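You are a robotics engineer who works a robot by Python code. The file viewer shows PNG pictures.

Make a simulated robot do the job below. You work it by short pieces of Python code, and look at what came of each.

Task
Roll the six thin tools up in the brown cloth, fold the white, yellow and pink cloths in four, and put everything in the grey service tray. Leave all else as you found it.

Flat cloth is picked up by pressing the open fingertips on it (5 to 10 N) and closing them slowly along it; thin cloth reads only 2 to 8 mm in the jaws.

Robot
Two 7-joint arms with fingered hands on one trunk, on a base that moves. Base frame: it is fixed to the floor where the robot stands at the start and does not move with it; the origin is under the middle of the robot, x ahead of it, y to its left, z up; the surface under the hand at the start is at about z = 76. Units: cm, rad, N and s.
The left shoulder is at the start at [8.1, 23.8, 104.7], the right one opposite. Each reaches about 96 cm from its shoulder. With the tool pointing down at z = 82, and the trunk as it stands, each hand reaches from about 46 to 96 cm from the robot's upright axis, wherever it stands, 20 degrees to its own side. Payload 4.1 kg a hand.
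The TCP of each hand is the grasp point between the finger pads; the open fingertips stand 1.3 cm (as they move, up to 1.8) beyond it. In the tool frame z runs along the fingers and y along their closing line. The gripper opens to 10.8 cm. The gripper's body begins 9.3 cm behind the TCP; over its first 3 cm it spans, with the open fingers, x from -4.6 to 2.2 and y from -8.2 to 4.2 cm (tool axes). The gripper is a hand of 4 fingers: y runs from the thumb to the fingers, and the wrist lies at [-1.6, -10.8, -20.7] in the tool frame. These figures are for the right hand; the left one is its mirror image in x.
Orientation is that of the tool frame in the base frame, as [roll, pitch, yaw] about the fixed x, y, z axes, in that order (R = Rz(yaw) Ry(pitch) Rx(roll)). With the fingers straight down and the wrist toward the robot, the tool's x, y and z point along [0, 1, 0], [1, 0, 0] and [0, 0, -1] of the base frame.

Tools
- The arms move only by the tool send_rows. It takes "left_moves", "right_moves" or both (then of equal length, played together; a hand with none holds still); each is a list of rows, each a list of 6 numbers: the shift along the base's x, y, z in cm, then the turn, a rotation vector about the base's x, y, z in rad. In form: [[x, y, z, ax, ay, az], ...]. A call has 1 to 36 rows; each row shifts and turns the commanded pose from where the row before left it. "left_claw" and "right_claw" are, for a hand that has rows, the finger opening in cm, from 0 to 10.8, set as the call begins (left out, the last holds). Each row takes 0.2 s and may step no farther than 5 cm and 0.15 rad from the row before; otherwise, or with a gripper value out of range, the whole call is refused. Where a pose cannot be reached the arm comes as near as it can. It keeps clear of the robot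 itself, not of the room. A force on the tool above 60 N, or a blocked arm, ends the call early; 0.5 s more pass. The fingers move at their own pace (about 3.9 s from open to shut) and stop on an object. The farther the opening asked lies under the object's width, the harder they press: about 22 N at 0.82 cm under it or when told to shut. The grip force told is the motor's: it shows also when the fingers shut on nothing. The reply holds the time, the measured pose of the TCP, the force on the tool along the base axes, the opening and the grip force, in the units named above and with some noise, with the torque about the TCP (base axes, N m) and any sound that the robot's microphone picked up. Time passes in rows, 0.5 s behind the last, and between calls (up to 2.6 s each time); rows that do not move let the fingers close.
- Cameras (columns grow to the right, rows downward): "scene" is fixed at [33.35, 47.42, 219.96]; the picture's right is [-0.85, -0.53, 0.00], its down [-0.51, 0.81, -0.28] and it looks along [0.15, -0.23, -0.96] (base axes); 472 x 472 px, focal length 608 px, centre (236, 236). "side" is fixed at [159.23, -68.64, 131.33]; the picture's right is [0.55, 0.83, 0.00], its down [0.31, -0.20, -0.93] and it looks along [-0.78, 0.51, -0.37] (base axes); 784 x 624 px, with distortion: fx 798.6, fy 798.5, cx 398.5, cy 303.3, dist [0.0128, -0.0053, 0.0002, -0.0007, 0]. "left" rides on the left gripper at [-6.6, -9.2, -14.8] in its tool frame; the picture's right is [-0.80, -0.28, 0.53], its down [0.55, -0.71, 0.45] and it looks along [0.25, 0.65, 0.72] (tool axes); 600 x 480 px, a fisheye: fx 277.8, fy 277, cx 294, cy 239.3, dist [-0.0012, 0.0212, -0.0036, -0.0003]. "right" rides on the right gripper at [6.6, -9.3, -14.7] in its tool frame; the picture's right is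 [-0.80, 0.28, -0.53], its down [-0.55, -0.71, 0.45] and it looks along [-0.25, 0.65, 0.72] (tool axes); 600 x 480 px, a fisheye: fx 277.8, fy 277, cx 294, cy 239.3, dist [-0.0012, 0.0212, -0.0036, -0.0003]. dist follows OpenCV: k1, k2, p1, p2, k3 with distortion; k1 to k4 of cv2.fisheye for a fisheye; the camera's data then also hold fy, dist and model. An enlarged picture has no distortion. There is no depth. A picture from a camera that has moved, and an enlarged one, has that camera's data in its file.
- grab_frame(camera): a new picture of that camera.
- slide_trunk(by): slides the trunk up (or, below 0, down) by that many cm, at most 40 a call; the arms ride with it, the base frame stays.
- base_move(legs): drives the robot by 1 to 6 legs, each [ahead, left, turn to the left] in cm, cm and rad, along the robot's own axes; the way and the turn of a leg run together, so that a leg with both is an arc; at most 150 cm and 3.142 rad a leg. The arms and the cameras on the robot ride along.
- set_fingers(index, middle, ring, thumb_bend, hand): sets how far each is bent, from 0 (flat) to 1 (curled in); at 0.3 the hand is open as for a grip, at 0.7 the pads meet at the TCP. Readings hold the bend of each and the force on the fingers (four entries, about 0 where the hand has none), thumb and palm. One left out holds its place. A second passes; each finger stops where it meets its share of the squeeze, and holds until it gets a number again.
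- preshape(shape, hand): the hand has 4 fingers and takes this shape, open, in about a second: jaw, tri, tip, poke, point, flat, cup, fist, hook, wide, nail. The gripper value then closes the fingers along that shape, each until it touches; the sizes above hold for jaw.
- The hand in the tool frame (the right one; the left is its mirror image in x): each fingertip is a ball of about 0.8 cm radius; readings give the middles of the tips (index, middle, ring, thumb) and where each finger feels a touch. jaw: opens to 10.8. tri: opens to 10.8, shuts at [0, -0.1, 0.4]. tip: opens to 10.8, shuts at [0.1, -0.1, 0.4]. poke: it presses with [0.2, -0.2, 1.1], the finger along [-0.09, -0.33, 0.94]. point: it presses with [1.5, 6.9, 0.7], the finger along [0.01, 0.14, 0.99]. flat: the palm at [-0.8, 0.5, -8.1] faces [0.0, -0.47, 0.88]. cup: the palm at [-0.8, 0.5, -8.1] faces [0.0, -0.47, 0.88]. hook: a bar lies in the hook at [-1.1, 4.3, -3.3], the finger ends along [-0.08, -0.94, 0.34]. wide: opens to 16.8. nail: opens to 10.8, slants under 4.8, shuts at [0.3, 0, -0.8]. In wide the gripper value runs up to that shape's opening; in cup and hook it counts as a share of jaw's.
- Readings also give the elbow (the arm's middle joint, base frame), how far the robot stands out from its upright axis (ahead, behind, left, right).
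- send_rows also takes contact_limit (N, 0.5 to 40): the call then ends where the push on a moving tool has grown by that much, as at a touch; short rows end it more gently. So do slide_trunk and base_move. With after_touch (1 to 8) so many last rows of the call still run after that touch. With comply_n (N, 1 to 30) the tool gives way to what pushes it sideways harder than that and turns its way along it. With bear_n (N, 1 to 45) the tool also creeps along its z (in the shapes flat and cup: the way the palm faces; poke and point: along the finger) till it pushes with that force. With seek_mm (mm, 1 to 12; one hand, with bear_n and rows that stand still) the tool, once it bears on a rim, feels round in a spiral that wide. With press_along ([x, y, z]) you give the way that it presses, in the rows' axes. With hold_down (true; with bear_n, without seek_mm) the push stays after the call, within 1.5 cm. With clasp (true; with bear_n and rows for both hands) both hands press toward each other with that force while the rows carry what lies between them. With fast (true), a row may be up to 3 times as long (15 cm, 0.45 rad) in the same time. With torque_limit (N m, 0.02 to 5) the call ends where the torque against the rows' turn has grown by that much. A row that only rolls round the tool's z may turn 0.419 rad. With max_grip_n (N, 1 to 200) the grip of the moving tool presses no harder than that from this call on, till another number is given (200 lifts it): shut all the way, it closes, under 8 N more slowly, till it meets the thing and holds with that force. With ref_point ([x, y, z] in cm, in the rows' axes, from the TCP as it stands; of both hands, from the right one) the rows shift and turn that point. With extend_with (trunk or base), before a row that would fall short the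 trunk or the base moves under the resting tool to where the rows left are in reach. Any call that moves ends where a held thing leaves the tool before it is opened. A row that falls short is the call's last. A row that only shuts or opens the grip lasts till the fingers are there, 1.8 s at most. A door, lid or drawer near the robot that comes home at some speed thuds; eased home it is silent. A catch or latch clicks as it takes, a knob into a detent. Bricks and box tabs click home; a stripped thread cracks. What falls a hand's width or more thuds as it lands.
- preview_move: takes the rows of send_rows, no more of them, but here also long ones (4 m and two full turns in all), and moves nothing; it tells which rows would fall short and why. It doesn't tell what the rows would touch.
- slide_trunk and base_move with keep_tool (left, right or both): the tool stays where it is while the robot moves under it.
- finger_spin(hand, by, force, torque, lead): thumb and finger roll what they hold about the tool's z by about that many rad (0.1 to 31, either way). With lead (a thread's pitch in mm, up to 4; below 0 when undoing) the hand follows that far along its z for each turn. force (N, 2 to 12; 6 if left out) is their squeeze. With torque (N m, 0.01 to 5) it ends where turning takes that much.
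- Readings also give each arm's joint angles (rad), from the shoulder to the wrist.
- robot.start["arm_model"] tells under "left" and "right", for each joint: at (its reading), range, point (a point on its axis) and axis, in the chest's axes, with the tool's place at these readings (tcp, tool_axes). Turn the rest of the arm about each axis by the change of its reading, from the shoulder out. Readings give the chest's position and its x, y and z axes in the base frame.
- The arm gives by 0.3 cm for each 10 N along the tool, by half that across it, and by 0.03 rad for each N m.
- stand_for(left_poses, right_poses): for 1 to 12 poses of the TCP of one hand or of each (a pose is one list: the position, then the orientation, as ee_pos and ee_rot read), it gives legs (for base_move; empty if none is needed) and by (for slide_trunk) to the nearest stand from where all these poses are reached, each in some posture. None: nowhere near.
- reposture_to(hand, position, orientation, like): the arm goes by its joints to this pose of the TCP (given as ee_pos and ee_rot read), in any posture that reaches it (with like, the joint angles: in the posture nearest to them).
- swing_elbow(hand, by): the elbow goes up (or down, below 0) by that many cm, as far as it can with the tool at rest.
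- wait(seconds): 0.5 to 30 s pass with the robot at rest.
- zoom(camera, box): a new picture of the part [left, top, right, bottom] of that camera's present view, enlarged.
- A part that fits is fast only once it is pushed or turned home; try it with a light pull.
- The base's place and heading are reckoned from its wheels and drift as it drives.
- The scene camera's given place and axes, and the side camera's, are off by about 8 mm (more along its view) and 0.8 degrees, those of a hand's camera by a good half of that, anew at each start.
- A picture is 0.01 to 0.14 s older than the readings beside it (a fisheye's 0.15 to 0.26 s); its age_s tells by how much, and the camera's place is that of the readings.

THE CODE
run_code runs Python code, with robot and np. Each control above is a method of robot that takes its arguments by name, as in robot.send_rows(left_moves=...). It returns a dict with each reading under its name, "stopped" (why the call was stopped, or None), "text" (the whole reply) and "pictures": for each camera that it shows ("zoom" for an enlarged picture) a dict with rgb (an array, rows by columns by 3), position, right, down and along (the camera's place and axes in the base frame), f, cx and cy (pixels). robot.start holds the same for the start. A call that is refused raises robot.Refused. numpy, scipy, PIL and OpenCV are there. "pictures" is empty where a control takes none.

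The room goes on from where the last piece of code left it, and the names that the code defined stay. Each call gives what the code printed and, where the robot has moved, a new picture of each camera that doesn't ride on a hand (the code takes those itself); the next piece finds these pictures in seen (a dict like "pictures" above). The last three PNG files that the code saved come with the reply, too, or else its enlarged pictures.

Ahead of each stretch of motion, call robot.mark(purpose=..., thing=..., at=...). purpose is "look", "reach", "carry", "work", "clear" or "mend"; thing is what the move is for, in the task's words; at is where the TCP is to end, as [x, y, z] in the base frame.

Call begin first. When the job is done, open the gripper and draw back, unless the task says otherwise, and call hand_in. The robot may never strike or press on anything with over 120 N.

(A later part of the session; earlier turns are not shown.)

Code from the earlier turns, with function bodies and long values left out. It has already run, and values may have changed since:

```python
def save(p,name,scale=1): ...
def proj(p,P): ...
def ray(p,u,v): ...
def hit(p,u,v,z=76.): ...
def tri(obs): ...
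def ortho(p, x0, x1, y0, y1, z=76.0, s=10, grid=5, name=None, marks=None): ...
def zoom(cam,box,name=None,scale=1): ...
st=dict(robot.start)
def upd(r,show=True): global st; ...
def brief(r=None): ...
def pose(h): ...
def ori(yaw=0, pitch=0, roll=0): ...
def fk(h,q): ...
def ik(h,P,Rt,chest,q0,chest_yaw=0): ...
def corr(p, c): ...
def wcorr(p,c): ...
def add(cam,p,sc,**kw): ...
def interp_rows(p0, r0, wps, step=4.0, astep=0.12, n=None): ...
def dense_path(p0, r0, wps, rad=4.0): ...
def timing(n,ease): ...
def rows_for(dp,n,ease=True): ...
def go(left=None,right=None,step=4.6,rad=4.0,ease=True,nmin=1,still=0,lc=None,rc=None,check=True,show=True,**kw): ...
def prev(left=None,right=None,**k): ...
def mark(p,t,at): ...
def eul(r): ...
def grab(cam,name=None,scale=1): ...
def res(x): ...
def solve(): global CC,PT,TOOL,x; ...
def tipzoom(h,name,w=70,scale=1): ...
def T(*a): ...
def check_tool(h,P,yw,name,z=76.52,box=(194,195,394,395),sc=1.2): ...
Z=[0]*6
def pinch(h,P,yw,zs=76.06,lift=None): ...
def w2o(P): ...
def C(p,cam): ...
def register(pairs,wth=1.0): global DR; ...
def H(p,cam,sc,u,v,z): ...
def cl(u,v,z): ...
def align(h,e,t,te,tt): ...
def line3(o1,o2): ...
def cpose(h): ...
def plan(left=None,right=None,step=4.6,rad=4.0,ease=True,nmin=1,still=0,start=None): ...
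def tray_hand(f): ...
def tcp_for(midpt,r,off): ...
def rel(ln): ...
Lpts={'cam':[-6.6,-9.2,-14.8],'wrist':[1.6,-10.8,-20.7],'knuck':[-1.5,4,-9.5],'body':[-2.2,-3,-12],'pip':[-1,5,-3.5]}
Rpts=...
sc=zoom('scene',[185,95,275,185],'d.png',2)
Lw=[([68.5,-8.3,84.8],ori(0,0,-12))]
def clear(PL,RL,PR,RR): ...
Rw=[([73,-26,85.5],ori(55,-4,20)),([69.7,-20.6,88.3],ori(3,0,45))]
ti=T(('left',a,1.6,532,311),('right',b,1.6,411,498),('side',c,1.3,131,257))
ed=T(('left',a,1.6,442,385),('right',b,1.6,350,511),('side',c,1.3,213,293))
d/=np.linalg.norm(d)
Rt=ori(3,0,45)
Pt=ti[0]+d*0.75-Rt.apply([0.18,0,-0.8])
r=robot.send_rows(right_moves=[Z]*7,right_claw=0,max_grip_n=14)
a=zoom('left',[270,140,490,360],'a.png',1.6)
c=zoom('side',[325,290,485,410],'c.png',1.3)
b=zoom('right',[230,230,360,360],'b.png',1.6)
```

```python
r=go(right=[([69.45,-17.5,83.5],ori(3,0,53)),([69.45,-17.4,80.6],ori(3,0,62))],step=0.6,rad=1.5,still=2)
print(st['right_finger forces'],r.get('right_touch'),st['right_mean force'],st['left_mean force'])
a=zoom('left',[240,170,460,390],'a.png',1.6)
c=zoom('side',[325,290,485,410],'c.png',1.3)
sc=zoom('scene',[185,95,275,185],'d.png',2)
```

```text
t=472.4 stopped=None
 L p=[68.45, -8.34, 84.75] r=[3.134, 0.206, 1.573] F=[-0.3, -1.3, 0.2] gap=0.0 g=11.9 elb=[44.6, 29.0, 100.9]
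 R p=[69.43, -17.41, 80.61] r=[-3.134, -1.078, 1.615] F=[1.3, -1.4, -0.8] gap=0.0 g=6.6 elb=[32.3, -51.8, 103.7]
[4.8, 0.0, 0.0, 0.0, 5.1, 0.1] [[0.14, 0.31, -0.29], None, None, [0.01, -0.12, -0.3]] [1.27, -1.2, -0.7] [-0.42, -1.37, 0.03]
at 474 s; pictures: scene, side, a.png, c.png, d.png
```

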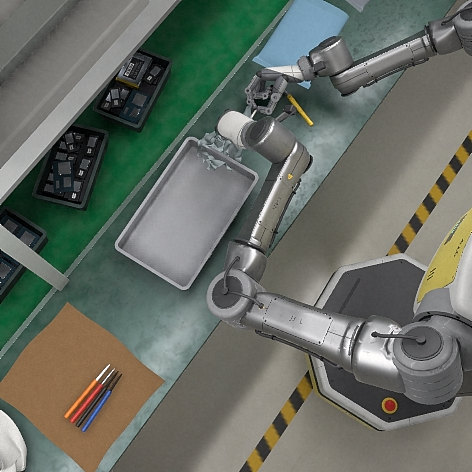

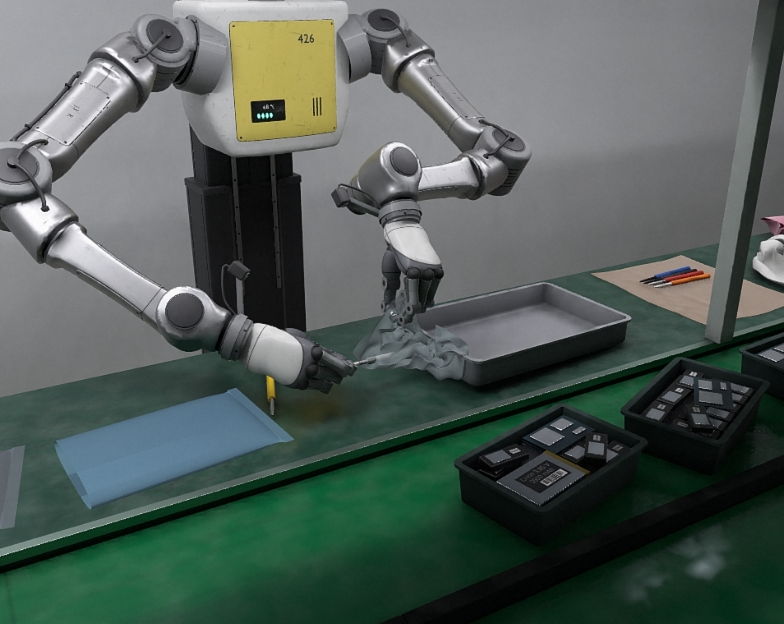

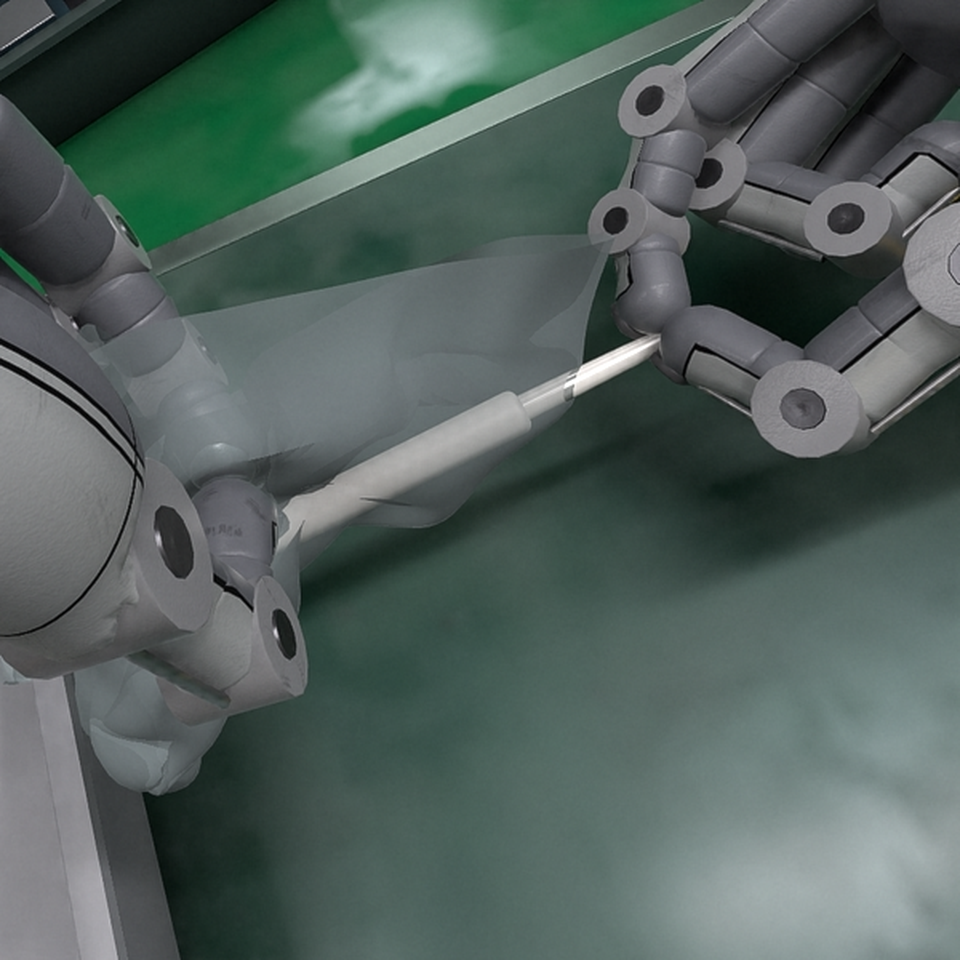

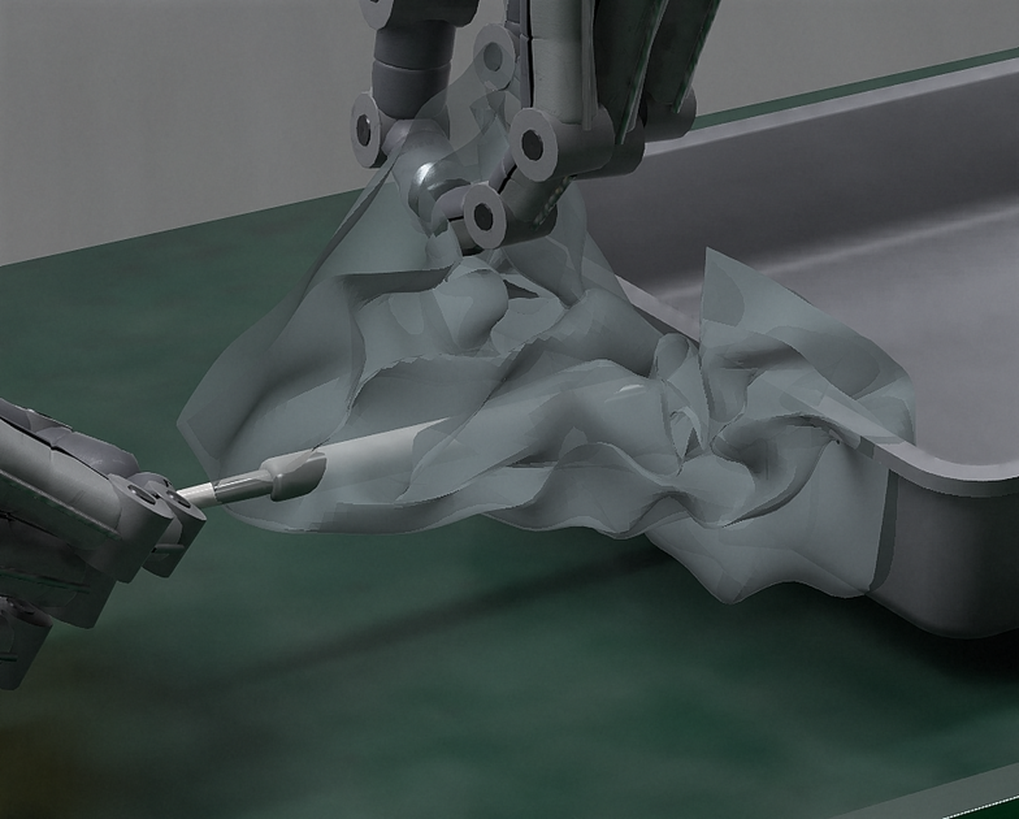

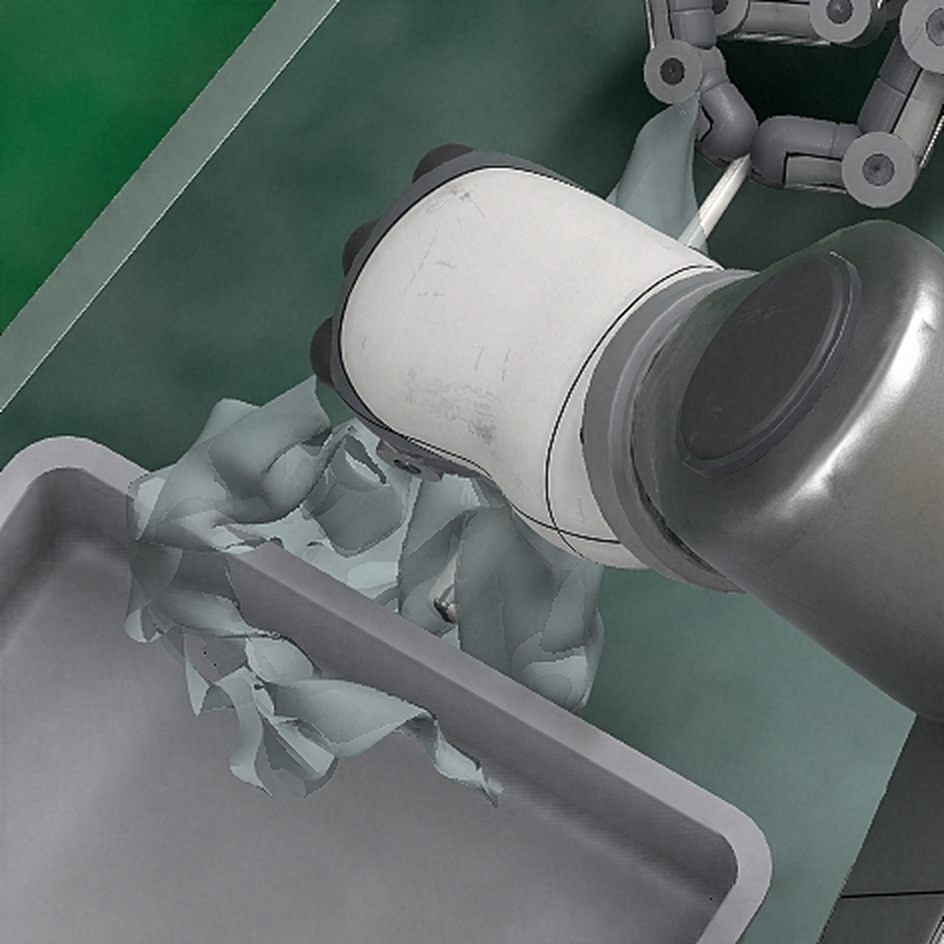

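```python
print('rear',T(('scene',sc,2,446,613),('side',c,1.3,645,392)))
print('shoulder',T(('left',a,1.6,520,410),('side',c,1.3,272,481)))
print('rim',H(sc,'scene',2,330,575,80.6).round(2),H(sc,'scene',2,520,677,80.6).round(2),H(sc,'scene',2,330,602,80.6).round(2))
b=zoom('right',[100,200,340,440],'b.png',1.6)
c2=zoom('side',[395,335,455,380],'c.png',1.3)
```

```text
rear (array([69.21, -3.66, 80.09]), array([0.02, 0.02]))
shoulder (array([ 69.57, -14.24,  80.6 ]), array([0.09, 0.09]))
rim [71.9  -2.79 80.6 ] [66.69 -3.08 80.6 ] [71.52 -2.22 80.6 ]
at 477 s; pictures: b.png, c.png
```

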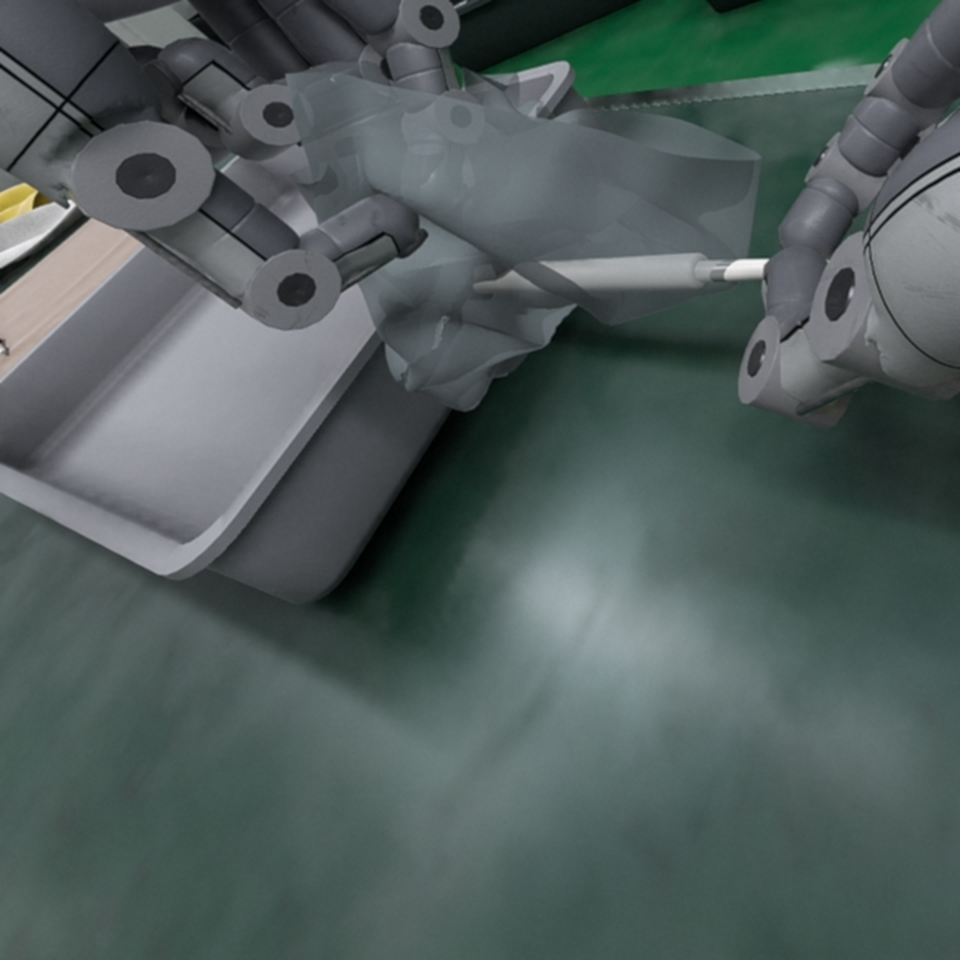

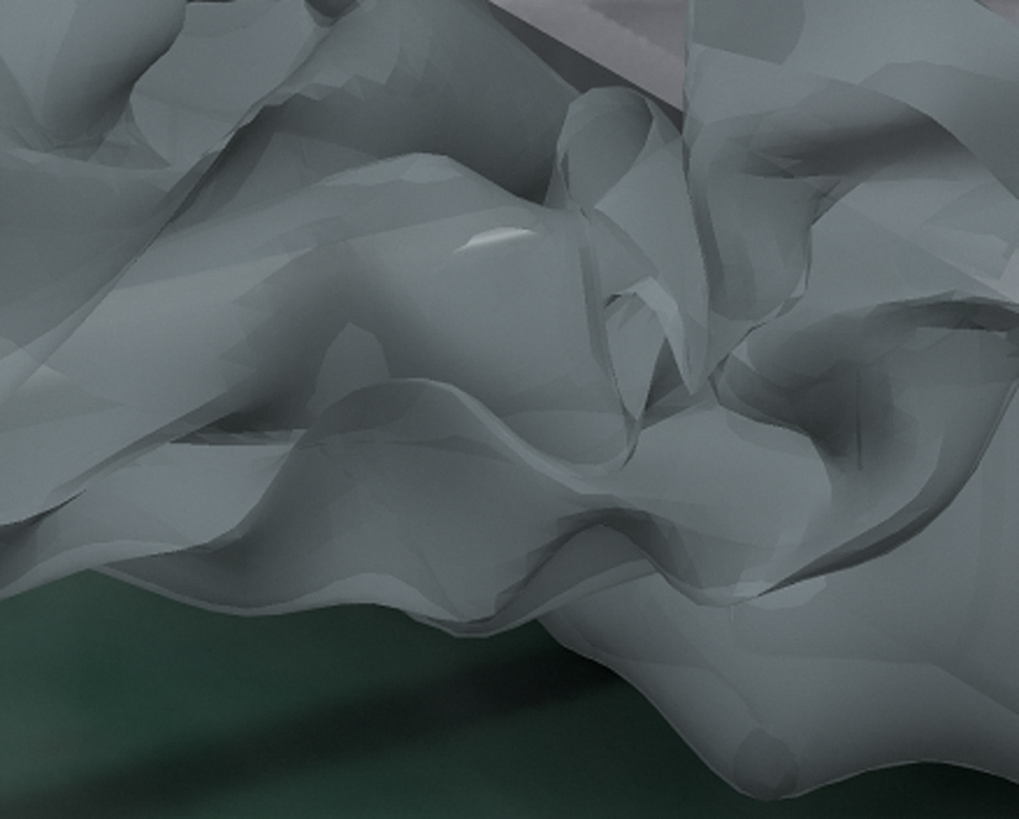

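```python
r=go(left=[([68.9,-7.6,86.7],ori(0,0,-10))],right=[([69.0,-17.3,79.9],ori(3,0,58))],step=0.4,still=2)
print(st['right_finger forces'],r.get('right_touch'),st['right_mean force'],st['left_mean force'])
a=zoom('left',[240,170,460,390],'a.png',1.6)
c=zoom('side',[325,290,485,410],'c.png',1.3)
sc=zoom('scene',[185,95,275,185],'d.png',2)
```

```text
t=481.6 stopped=None
 L p=[68.88, -7.63, 86.57] r=[-3.14, 0.176, 1.575] F=[-0.4, -2.9, -4.6] gap=0.0 g=11.8 elb=[45.5, 29.2, 102.6]
 R p=[68.98, -17.16, 79.97] r=[-3.135, -1.023, 1.617] F=[1.7, 1.8, 2.2] gap=0.0 g=14.3 elb=[32.2, -52.0, 103.8]
[11.9, 0.1, 0.0, 0.1, 12.7, 0.0] [[0.34, 0.38, -0.11], None, None, [0.1, -0.11, -0.33]] [1.7, 1.78, 2.23] [-0.09, -3.0, -4.88]
at 483 s; pictures: scene, side, a.png, c.png, d.png
```

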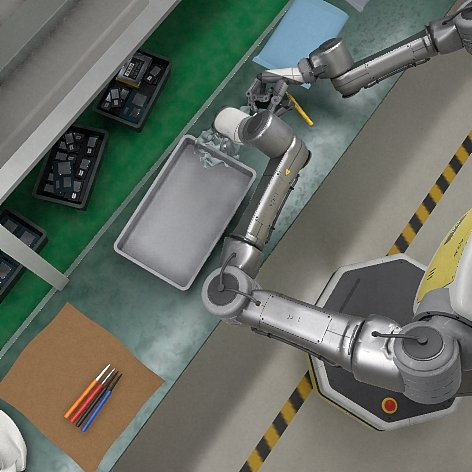

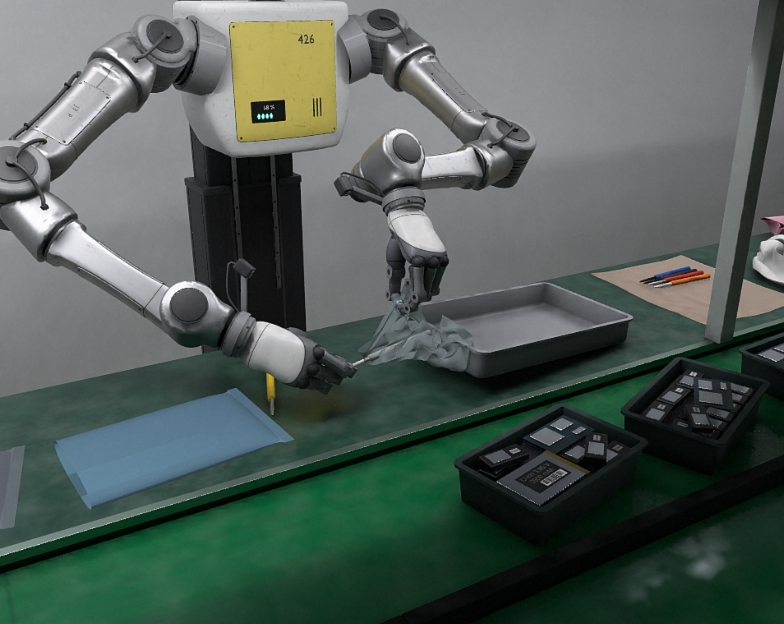

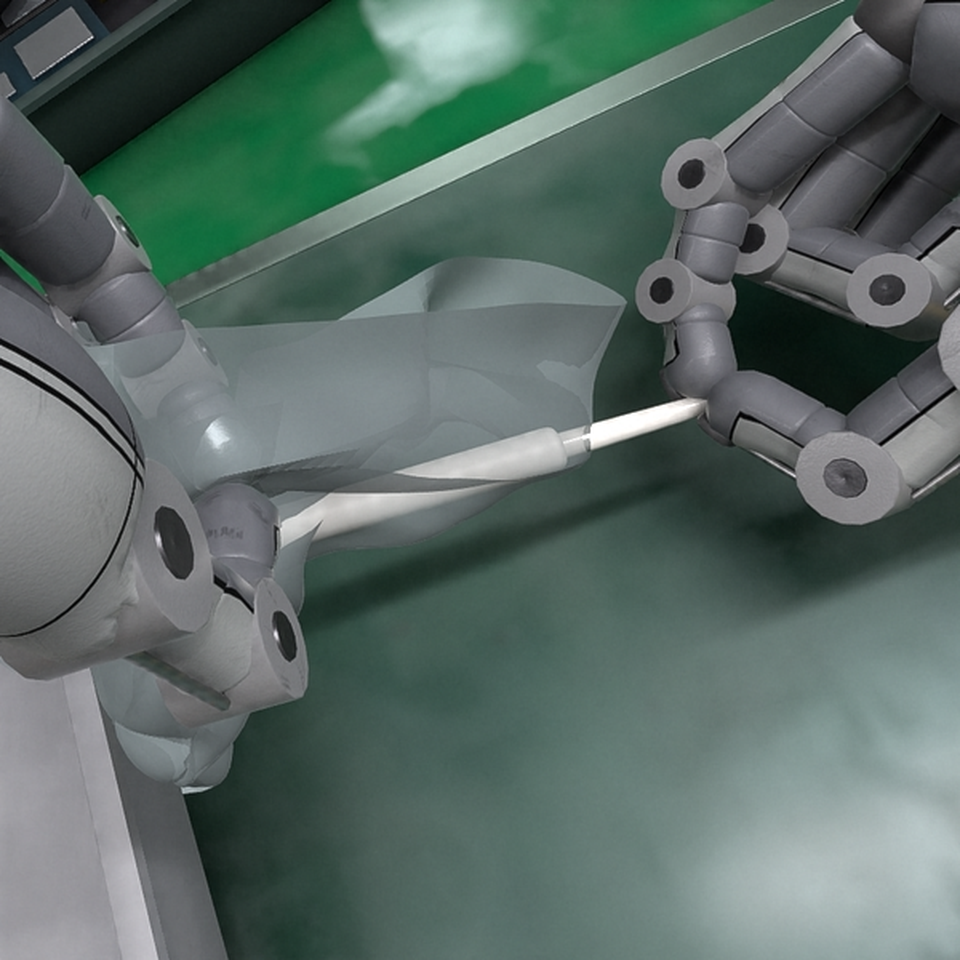

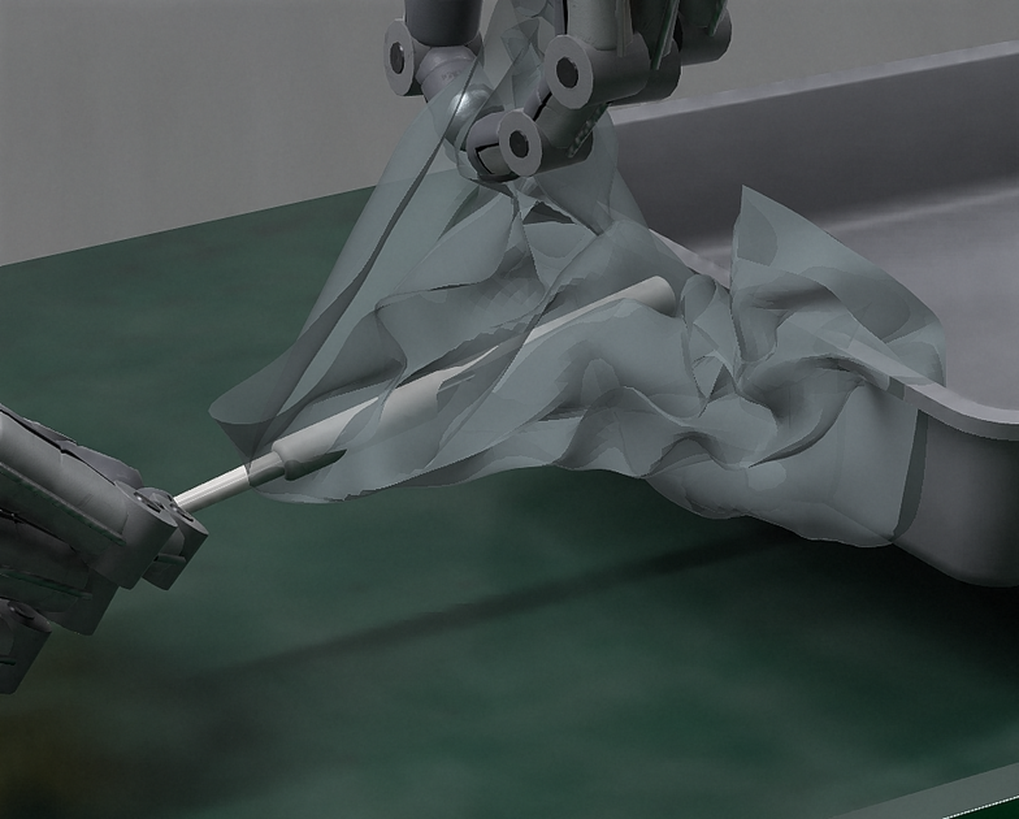

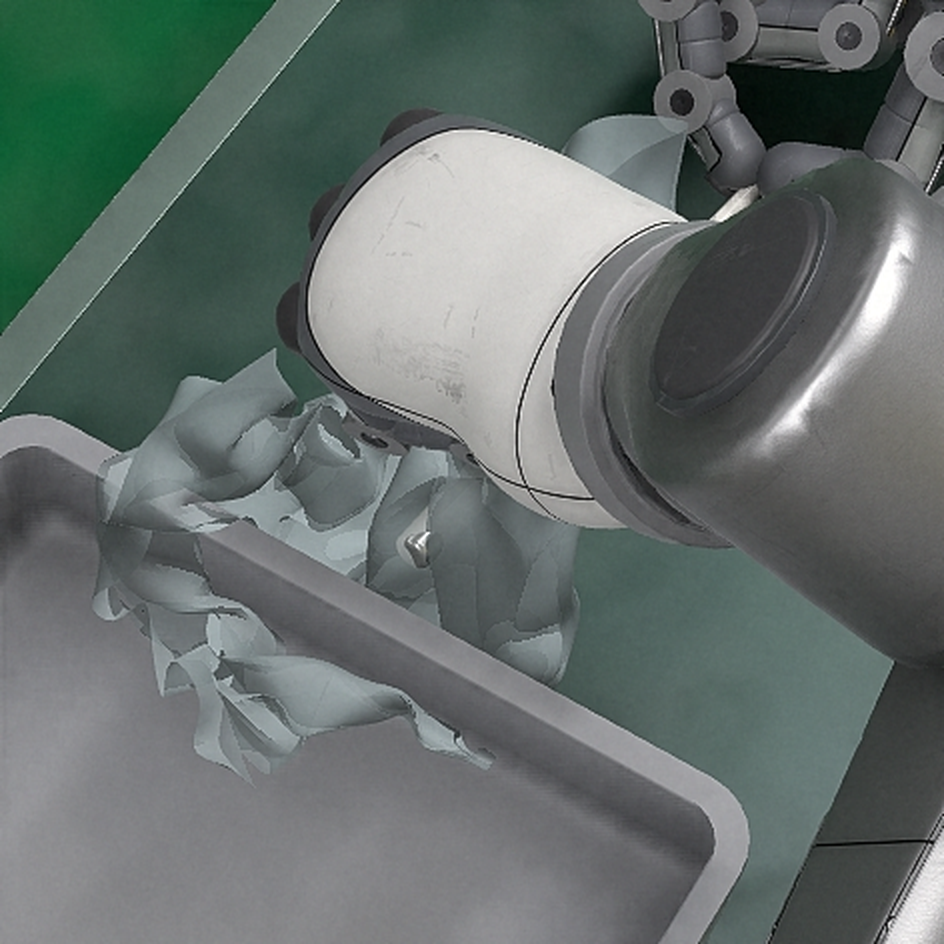

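```python
re_=T(('scene',sc,2,413,552),('side',c,1.3,666,295)); print('rear',re_)
sh=T(('left',a,1.6,560,448),('side',c,1.3,280,461)); print('shoulder',sh)
print('rim corner',T(('scene',sc,2,20,420),('side',c,1.3,985,425)))
ln=line3(('scene',sc,2,(300,555),(560,690)),('side',c,1.3,(660,240),(950,410))); print(ln)
d=re_[0]-sh[0]; d/=np.linalg.norm(d); print(d, sh[0]-4.55*d)
P,Rr=pose('right'); print(P+Rr.apply([0.2,0.1,-0.25]))
```

```text
rear (array([69.96, -3.56, 82.86]), array([0.04, 0.04]))
shoulder (array([ 69.33, -13.87,  80.91]), array([0.08, 0.08]))
rim corner (array([79.51, -1.41, 82.78]), array([0.16, 0.16]))
plane angle 74.0
(array([65.54082305, -2.33431057, 83.21793094]), array([-0.99776334, -0.05489662,  0.03814028]))
[0.05993331 0.98081335 0.18550786] [ 69.05730345 -18.33270075  80.06593924]
[ 69.08655758 -17.26387894  80.2705905 ]
at 483 s; pictures: none, as the robot has not moved
```

```python
r=go(left=[([68.9,-6.9,86.1],None),([68.9,-5.2,85.9],None)],right=[([69.0,-16.4,79.4],ori(3,0,55)),([69.0,-14.2,79.3],ori(3,0,55))],step=0.35,rad=0.5,still=2)
print(st['right_finger forces'],r.get('right_touch'),st['right_mean force'],st['left_mean force'])
a=zoom('left',[240,170,460,390],'a.png',1.6)
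c=zoom('side',[335,290,495,410],'c.png',1.3)
sc=zoom('scene',[185,100,275,190],'d.png',2)
```

```text
t=489.0 stopped=None
 L p=[68.95, -5.12, 86.06] r=[-3.138, 0.176, 1.575] F=[-0.3, 1.4, -0.1] gap=0.0 g=12.6 elb=[44.9, 31.5, 102.1]
 R p=[68.99, -14.34, 79.28] r=[-3.141, -0.96, 1.621] F=[2.5, -2.6, -2.4] gap=0.0 g=5.9 elb=[33.1, -50.9, 103.0]
[4.4, 0.0, 0.1, 0.0, 4.9, 0.1] [[0.48, 0.22, 0.03], None, None, [0.39, -0.08, -0.09]] [2.44, -2.7, -2.46] [-0.17, 1.41, -0.04]
at 490 s; pictures: scene, side, a.png, c.png, d.png
```

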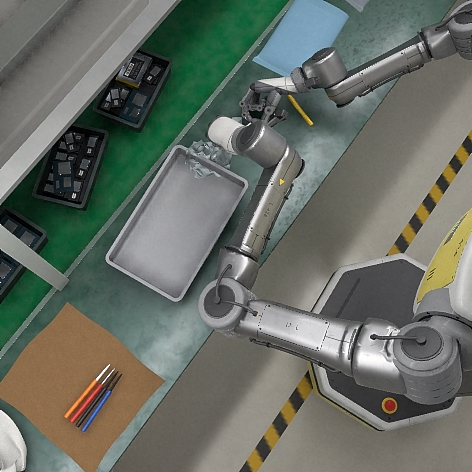

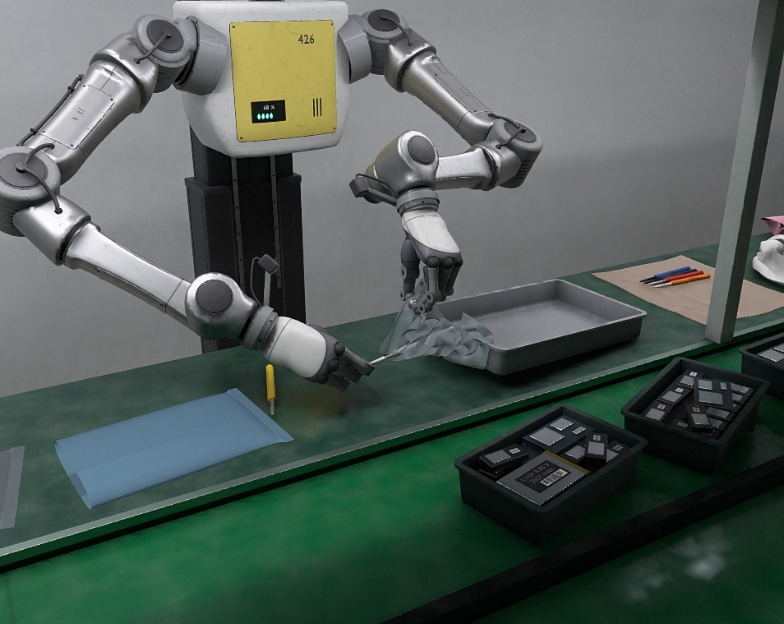

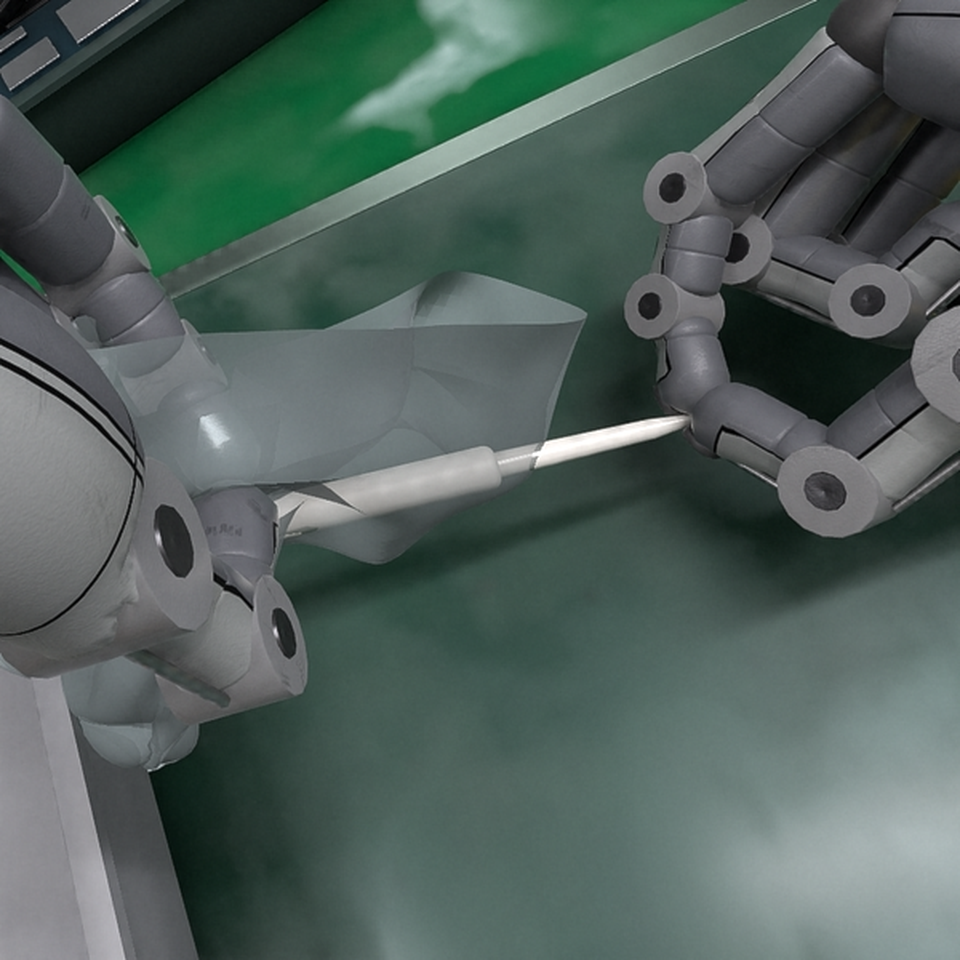

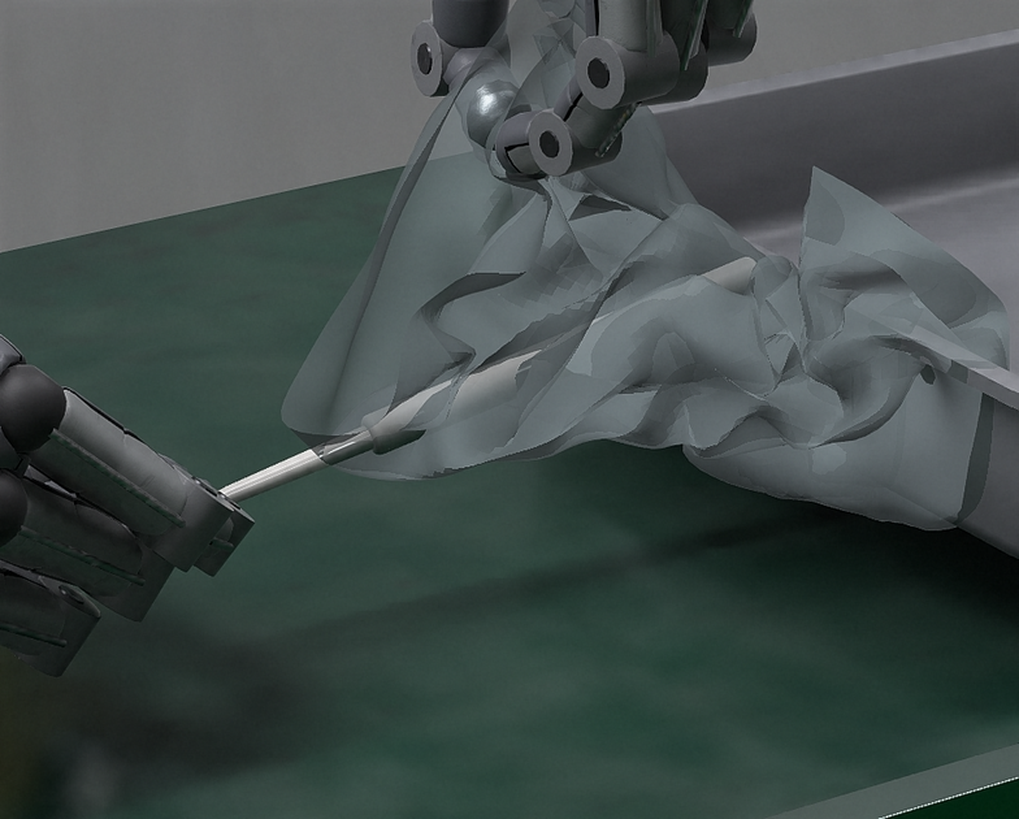

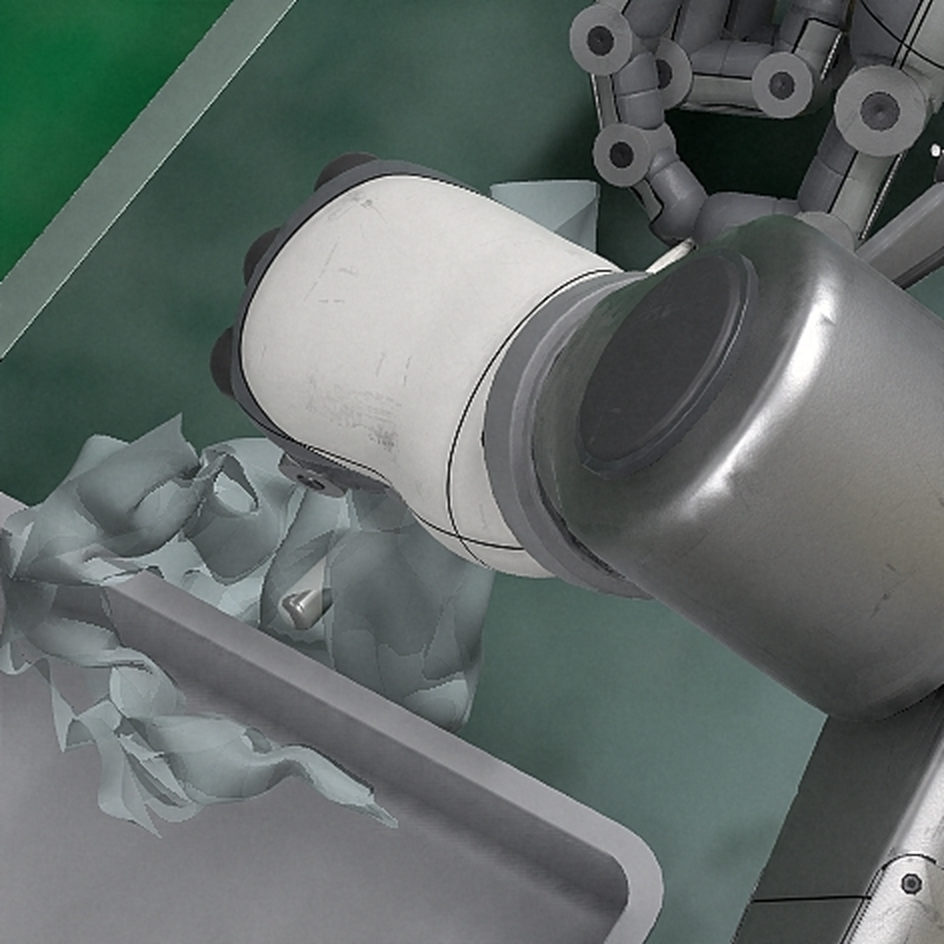

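```python
re_=T(('scene',sc,2,294,613),('side',c,1.3,752,274)); print('rear',re_)
sh=T(('left',a,1.6,497,466),('side',c,1.3,368,437)); print('shoulder',sh)
d=re_[0]-sh[0]; d/=np.linalg.norm(d); print(d, sh[0]-4.55*d)
ln=line3(('scene',sc,2,(200,600),(600,810)),('side',c,1.3,(765,245),(1010,385))); print(ln)
P,Rr=cpose('right')
r=go(right=[(P+d*2.9,None)],step=0.35,still=2)
print(st['right_finger forces'],r.get('right_touch'),st['right_mean force'],st['left_mean force'])
a=zoom('left',[240,170,460,390],'a.png',1.6)
c=zoom('side',[345,290,505,410],'c.png',1.3)
sc=zoom('scene',[175,105,265,195],'d.png',2)
```

```text
rear (array([70.68,  0.3 , 82.77]), array([0.08, 0.08]))
shoulder (array([69.54, -9.91, 80.6 ]), array([0.05, 0.05]))
[0.10857015 0.97236949 0.20666423] [ 69.04600582 -14.33428117  79.65967775]
plane angle 74.0
(array([65.40948345,  0.95268291, 83.21334395]), array([-0.99774009, -0.05301267,  0.0412841 ]))
t=495.6 stopped=None
 L p=[68.95, -5.1, 86.09] r=[-3.138, 0.176, 1.575] F=[0.0, 3.2, 0.5] gap=0.0 g=11.9 elb=[44.9, 31.49, 102.2]
 R p=[69.35, -11.63, 79.82] r=[-3.141, -0.96, 1.621] F=[1.7, -4.9, -2.1] gap=0.0 g=13.8 elb=[34.0, -49.7, 102.3]
[11.6, 0.1, 0.0, 0.1, 12.4, 0.0] [[0.36, 0.26, 0.09], None, None, [0.28, -0.12, -0.17]] [1.6, -5.0, -2.13] [-0.09, 3.06, 0.74]
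at 497 s; pictures: scene, side, a.png, c.png, d.png
```

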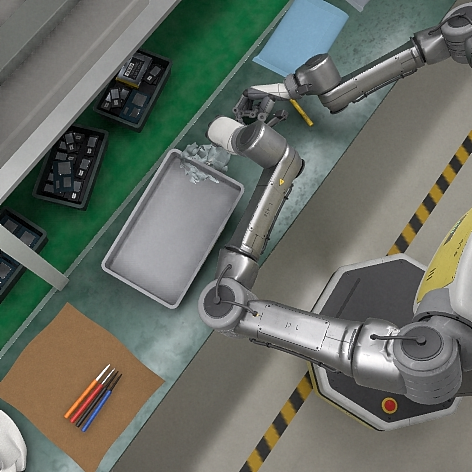

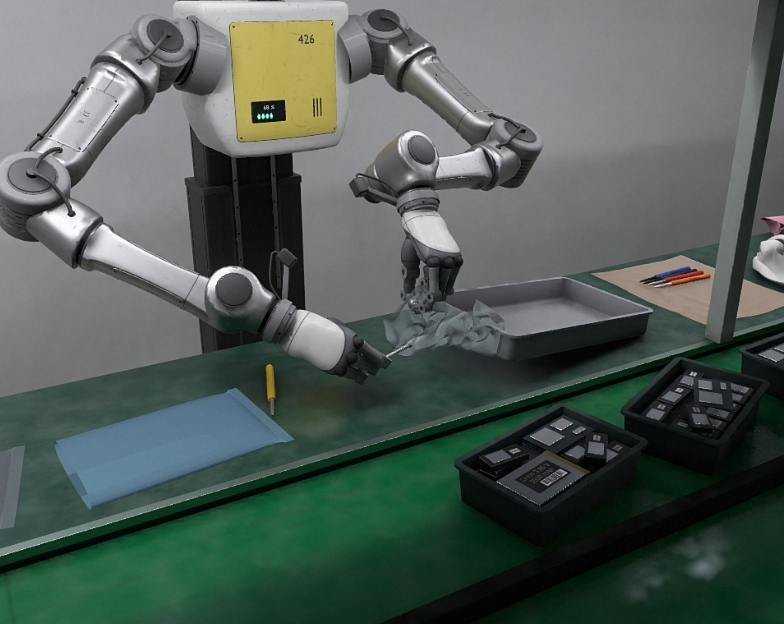

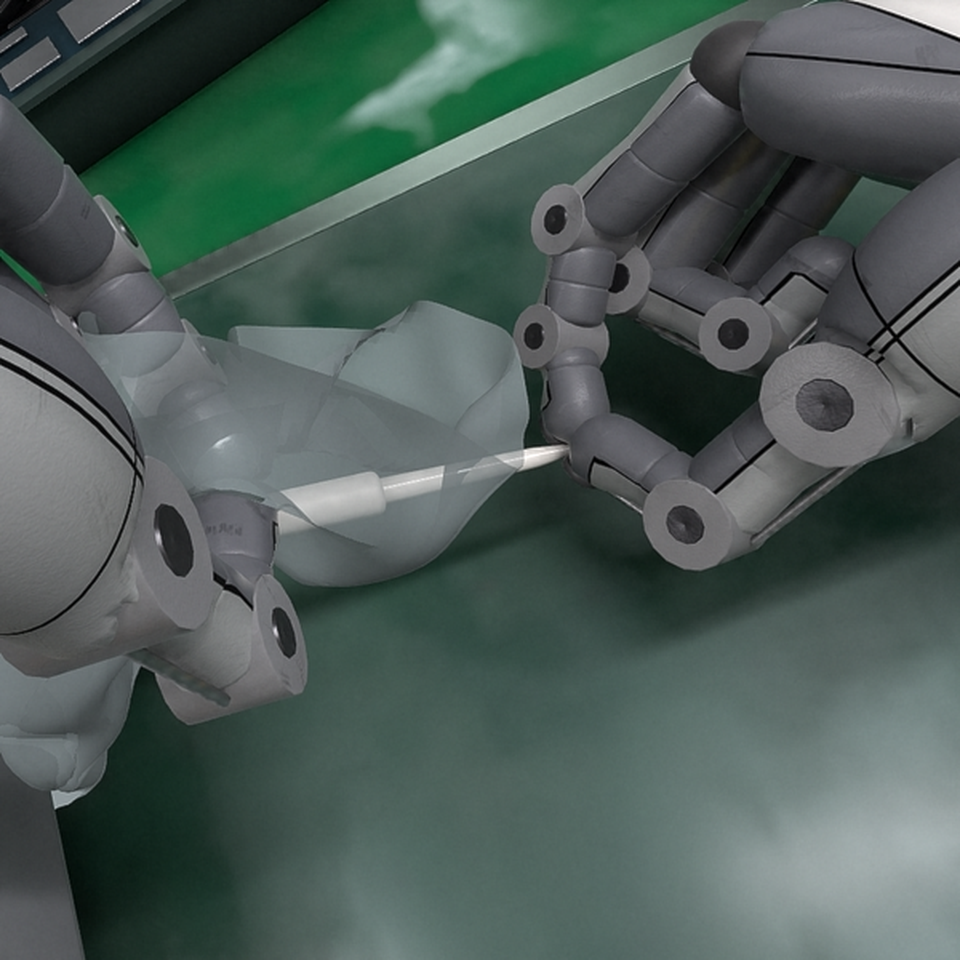

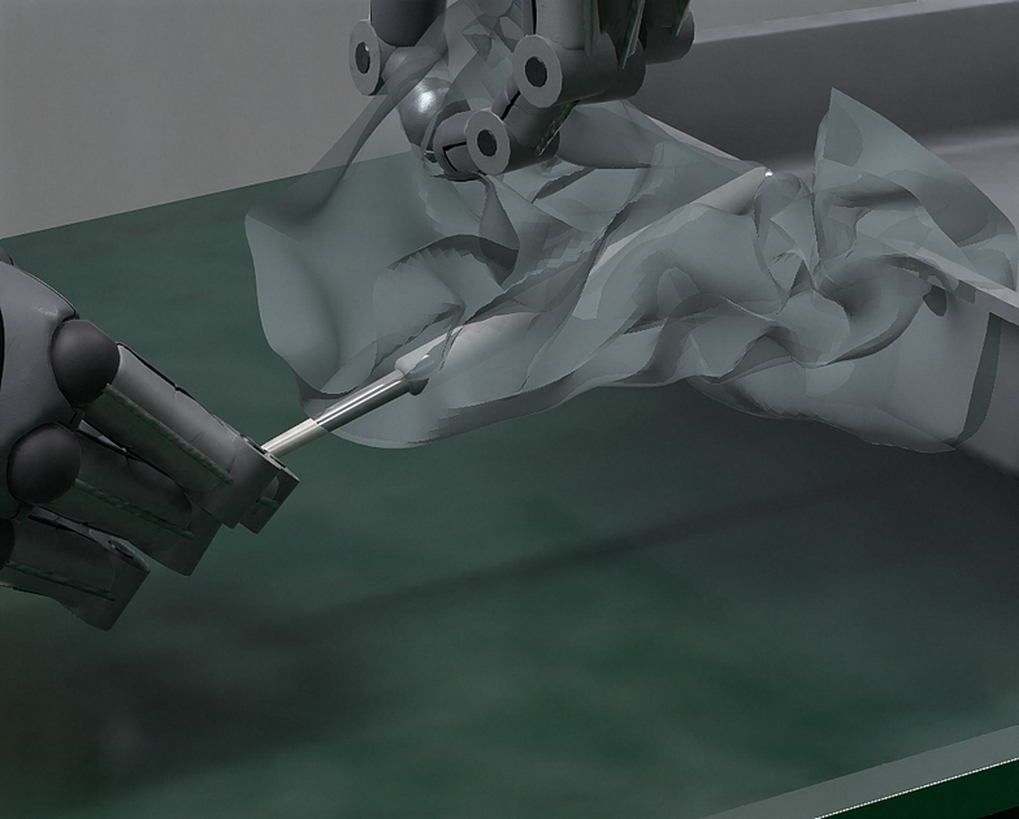

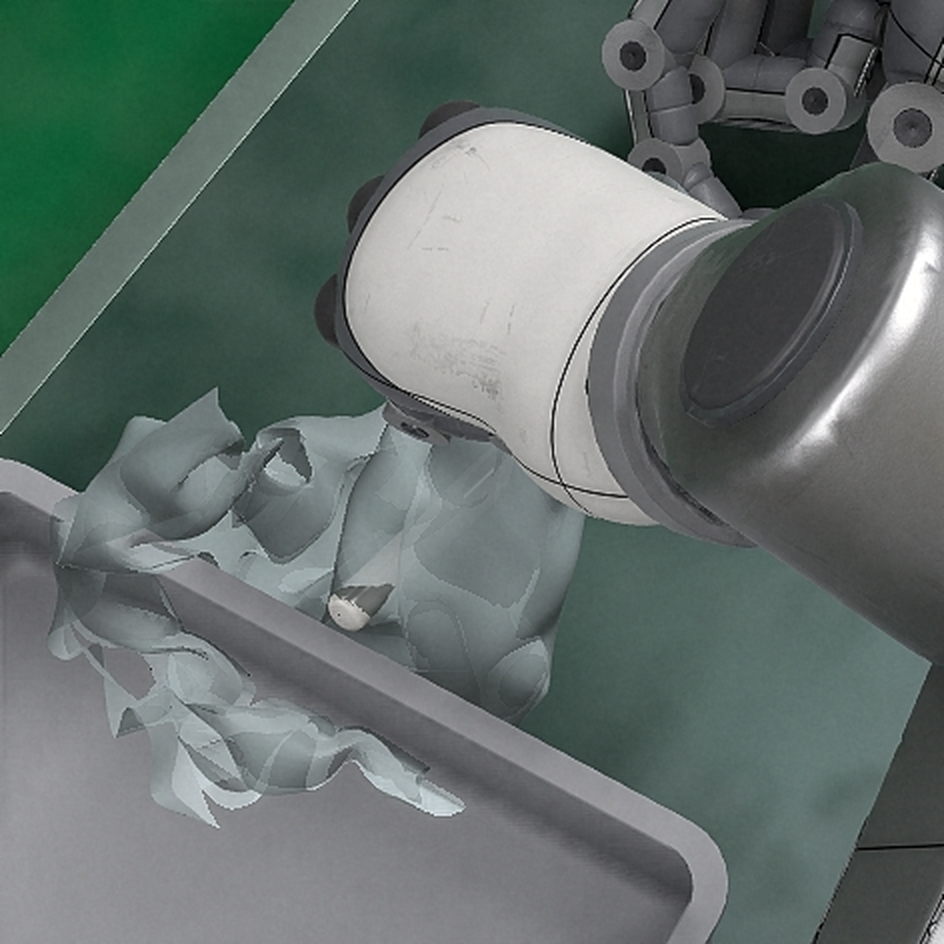

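```python
r=go(left=[([68.9,-5.6,85.0],None),([68.9,-6.0,84.2],None)],right=[([69.3,-13.2,81.2],ori(3,0,55)),([69.3,-13.6,84.2],ori(3,0,50))],step=0.4,rad=0.8,still=2)
print(st['right_finger forces'],r.get('right_touch'),st['right_mean force'],st['left_mean force'])
a=zoom('left',[240,170,460,390],'a.png',1.6)
c=zoom('side',[345,290,505,410],'c.png',1.3)
sc=zoom('scene',[175,105,265,195],'d.png',2)
```

```text
t=503.1 stopped=None
 L p=[68.89, -6.04, 84.19] r=[-3.138, 0.176, 1.575] F=[-0.7, 0.6, 1.5] gap=0.0 g=12.2 elb=[44.5, 30.5, 101.1]
 R p=[69.34, -13.48, 84.23] r=[3.133, -0.874, 1.631] F=[0.1, -1.1, -2.5] gap=0.0 g=3.5 elb=[34.8, -52.0, 107.7]
[0.0, 0.0, 0.0, 0.0, 0.0, 0.0] None [0.14, -1.04, -2.5] [-0.69, 0.67, 1.43]
at 504 s; pictures: scene, side, a.png, c.png, d.png
```

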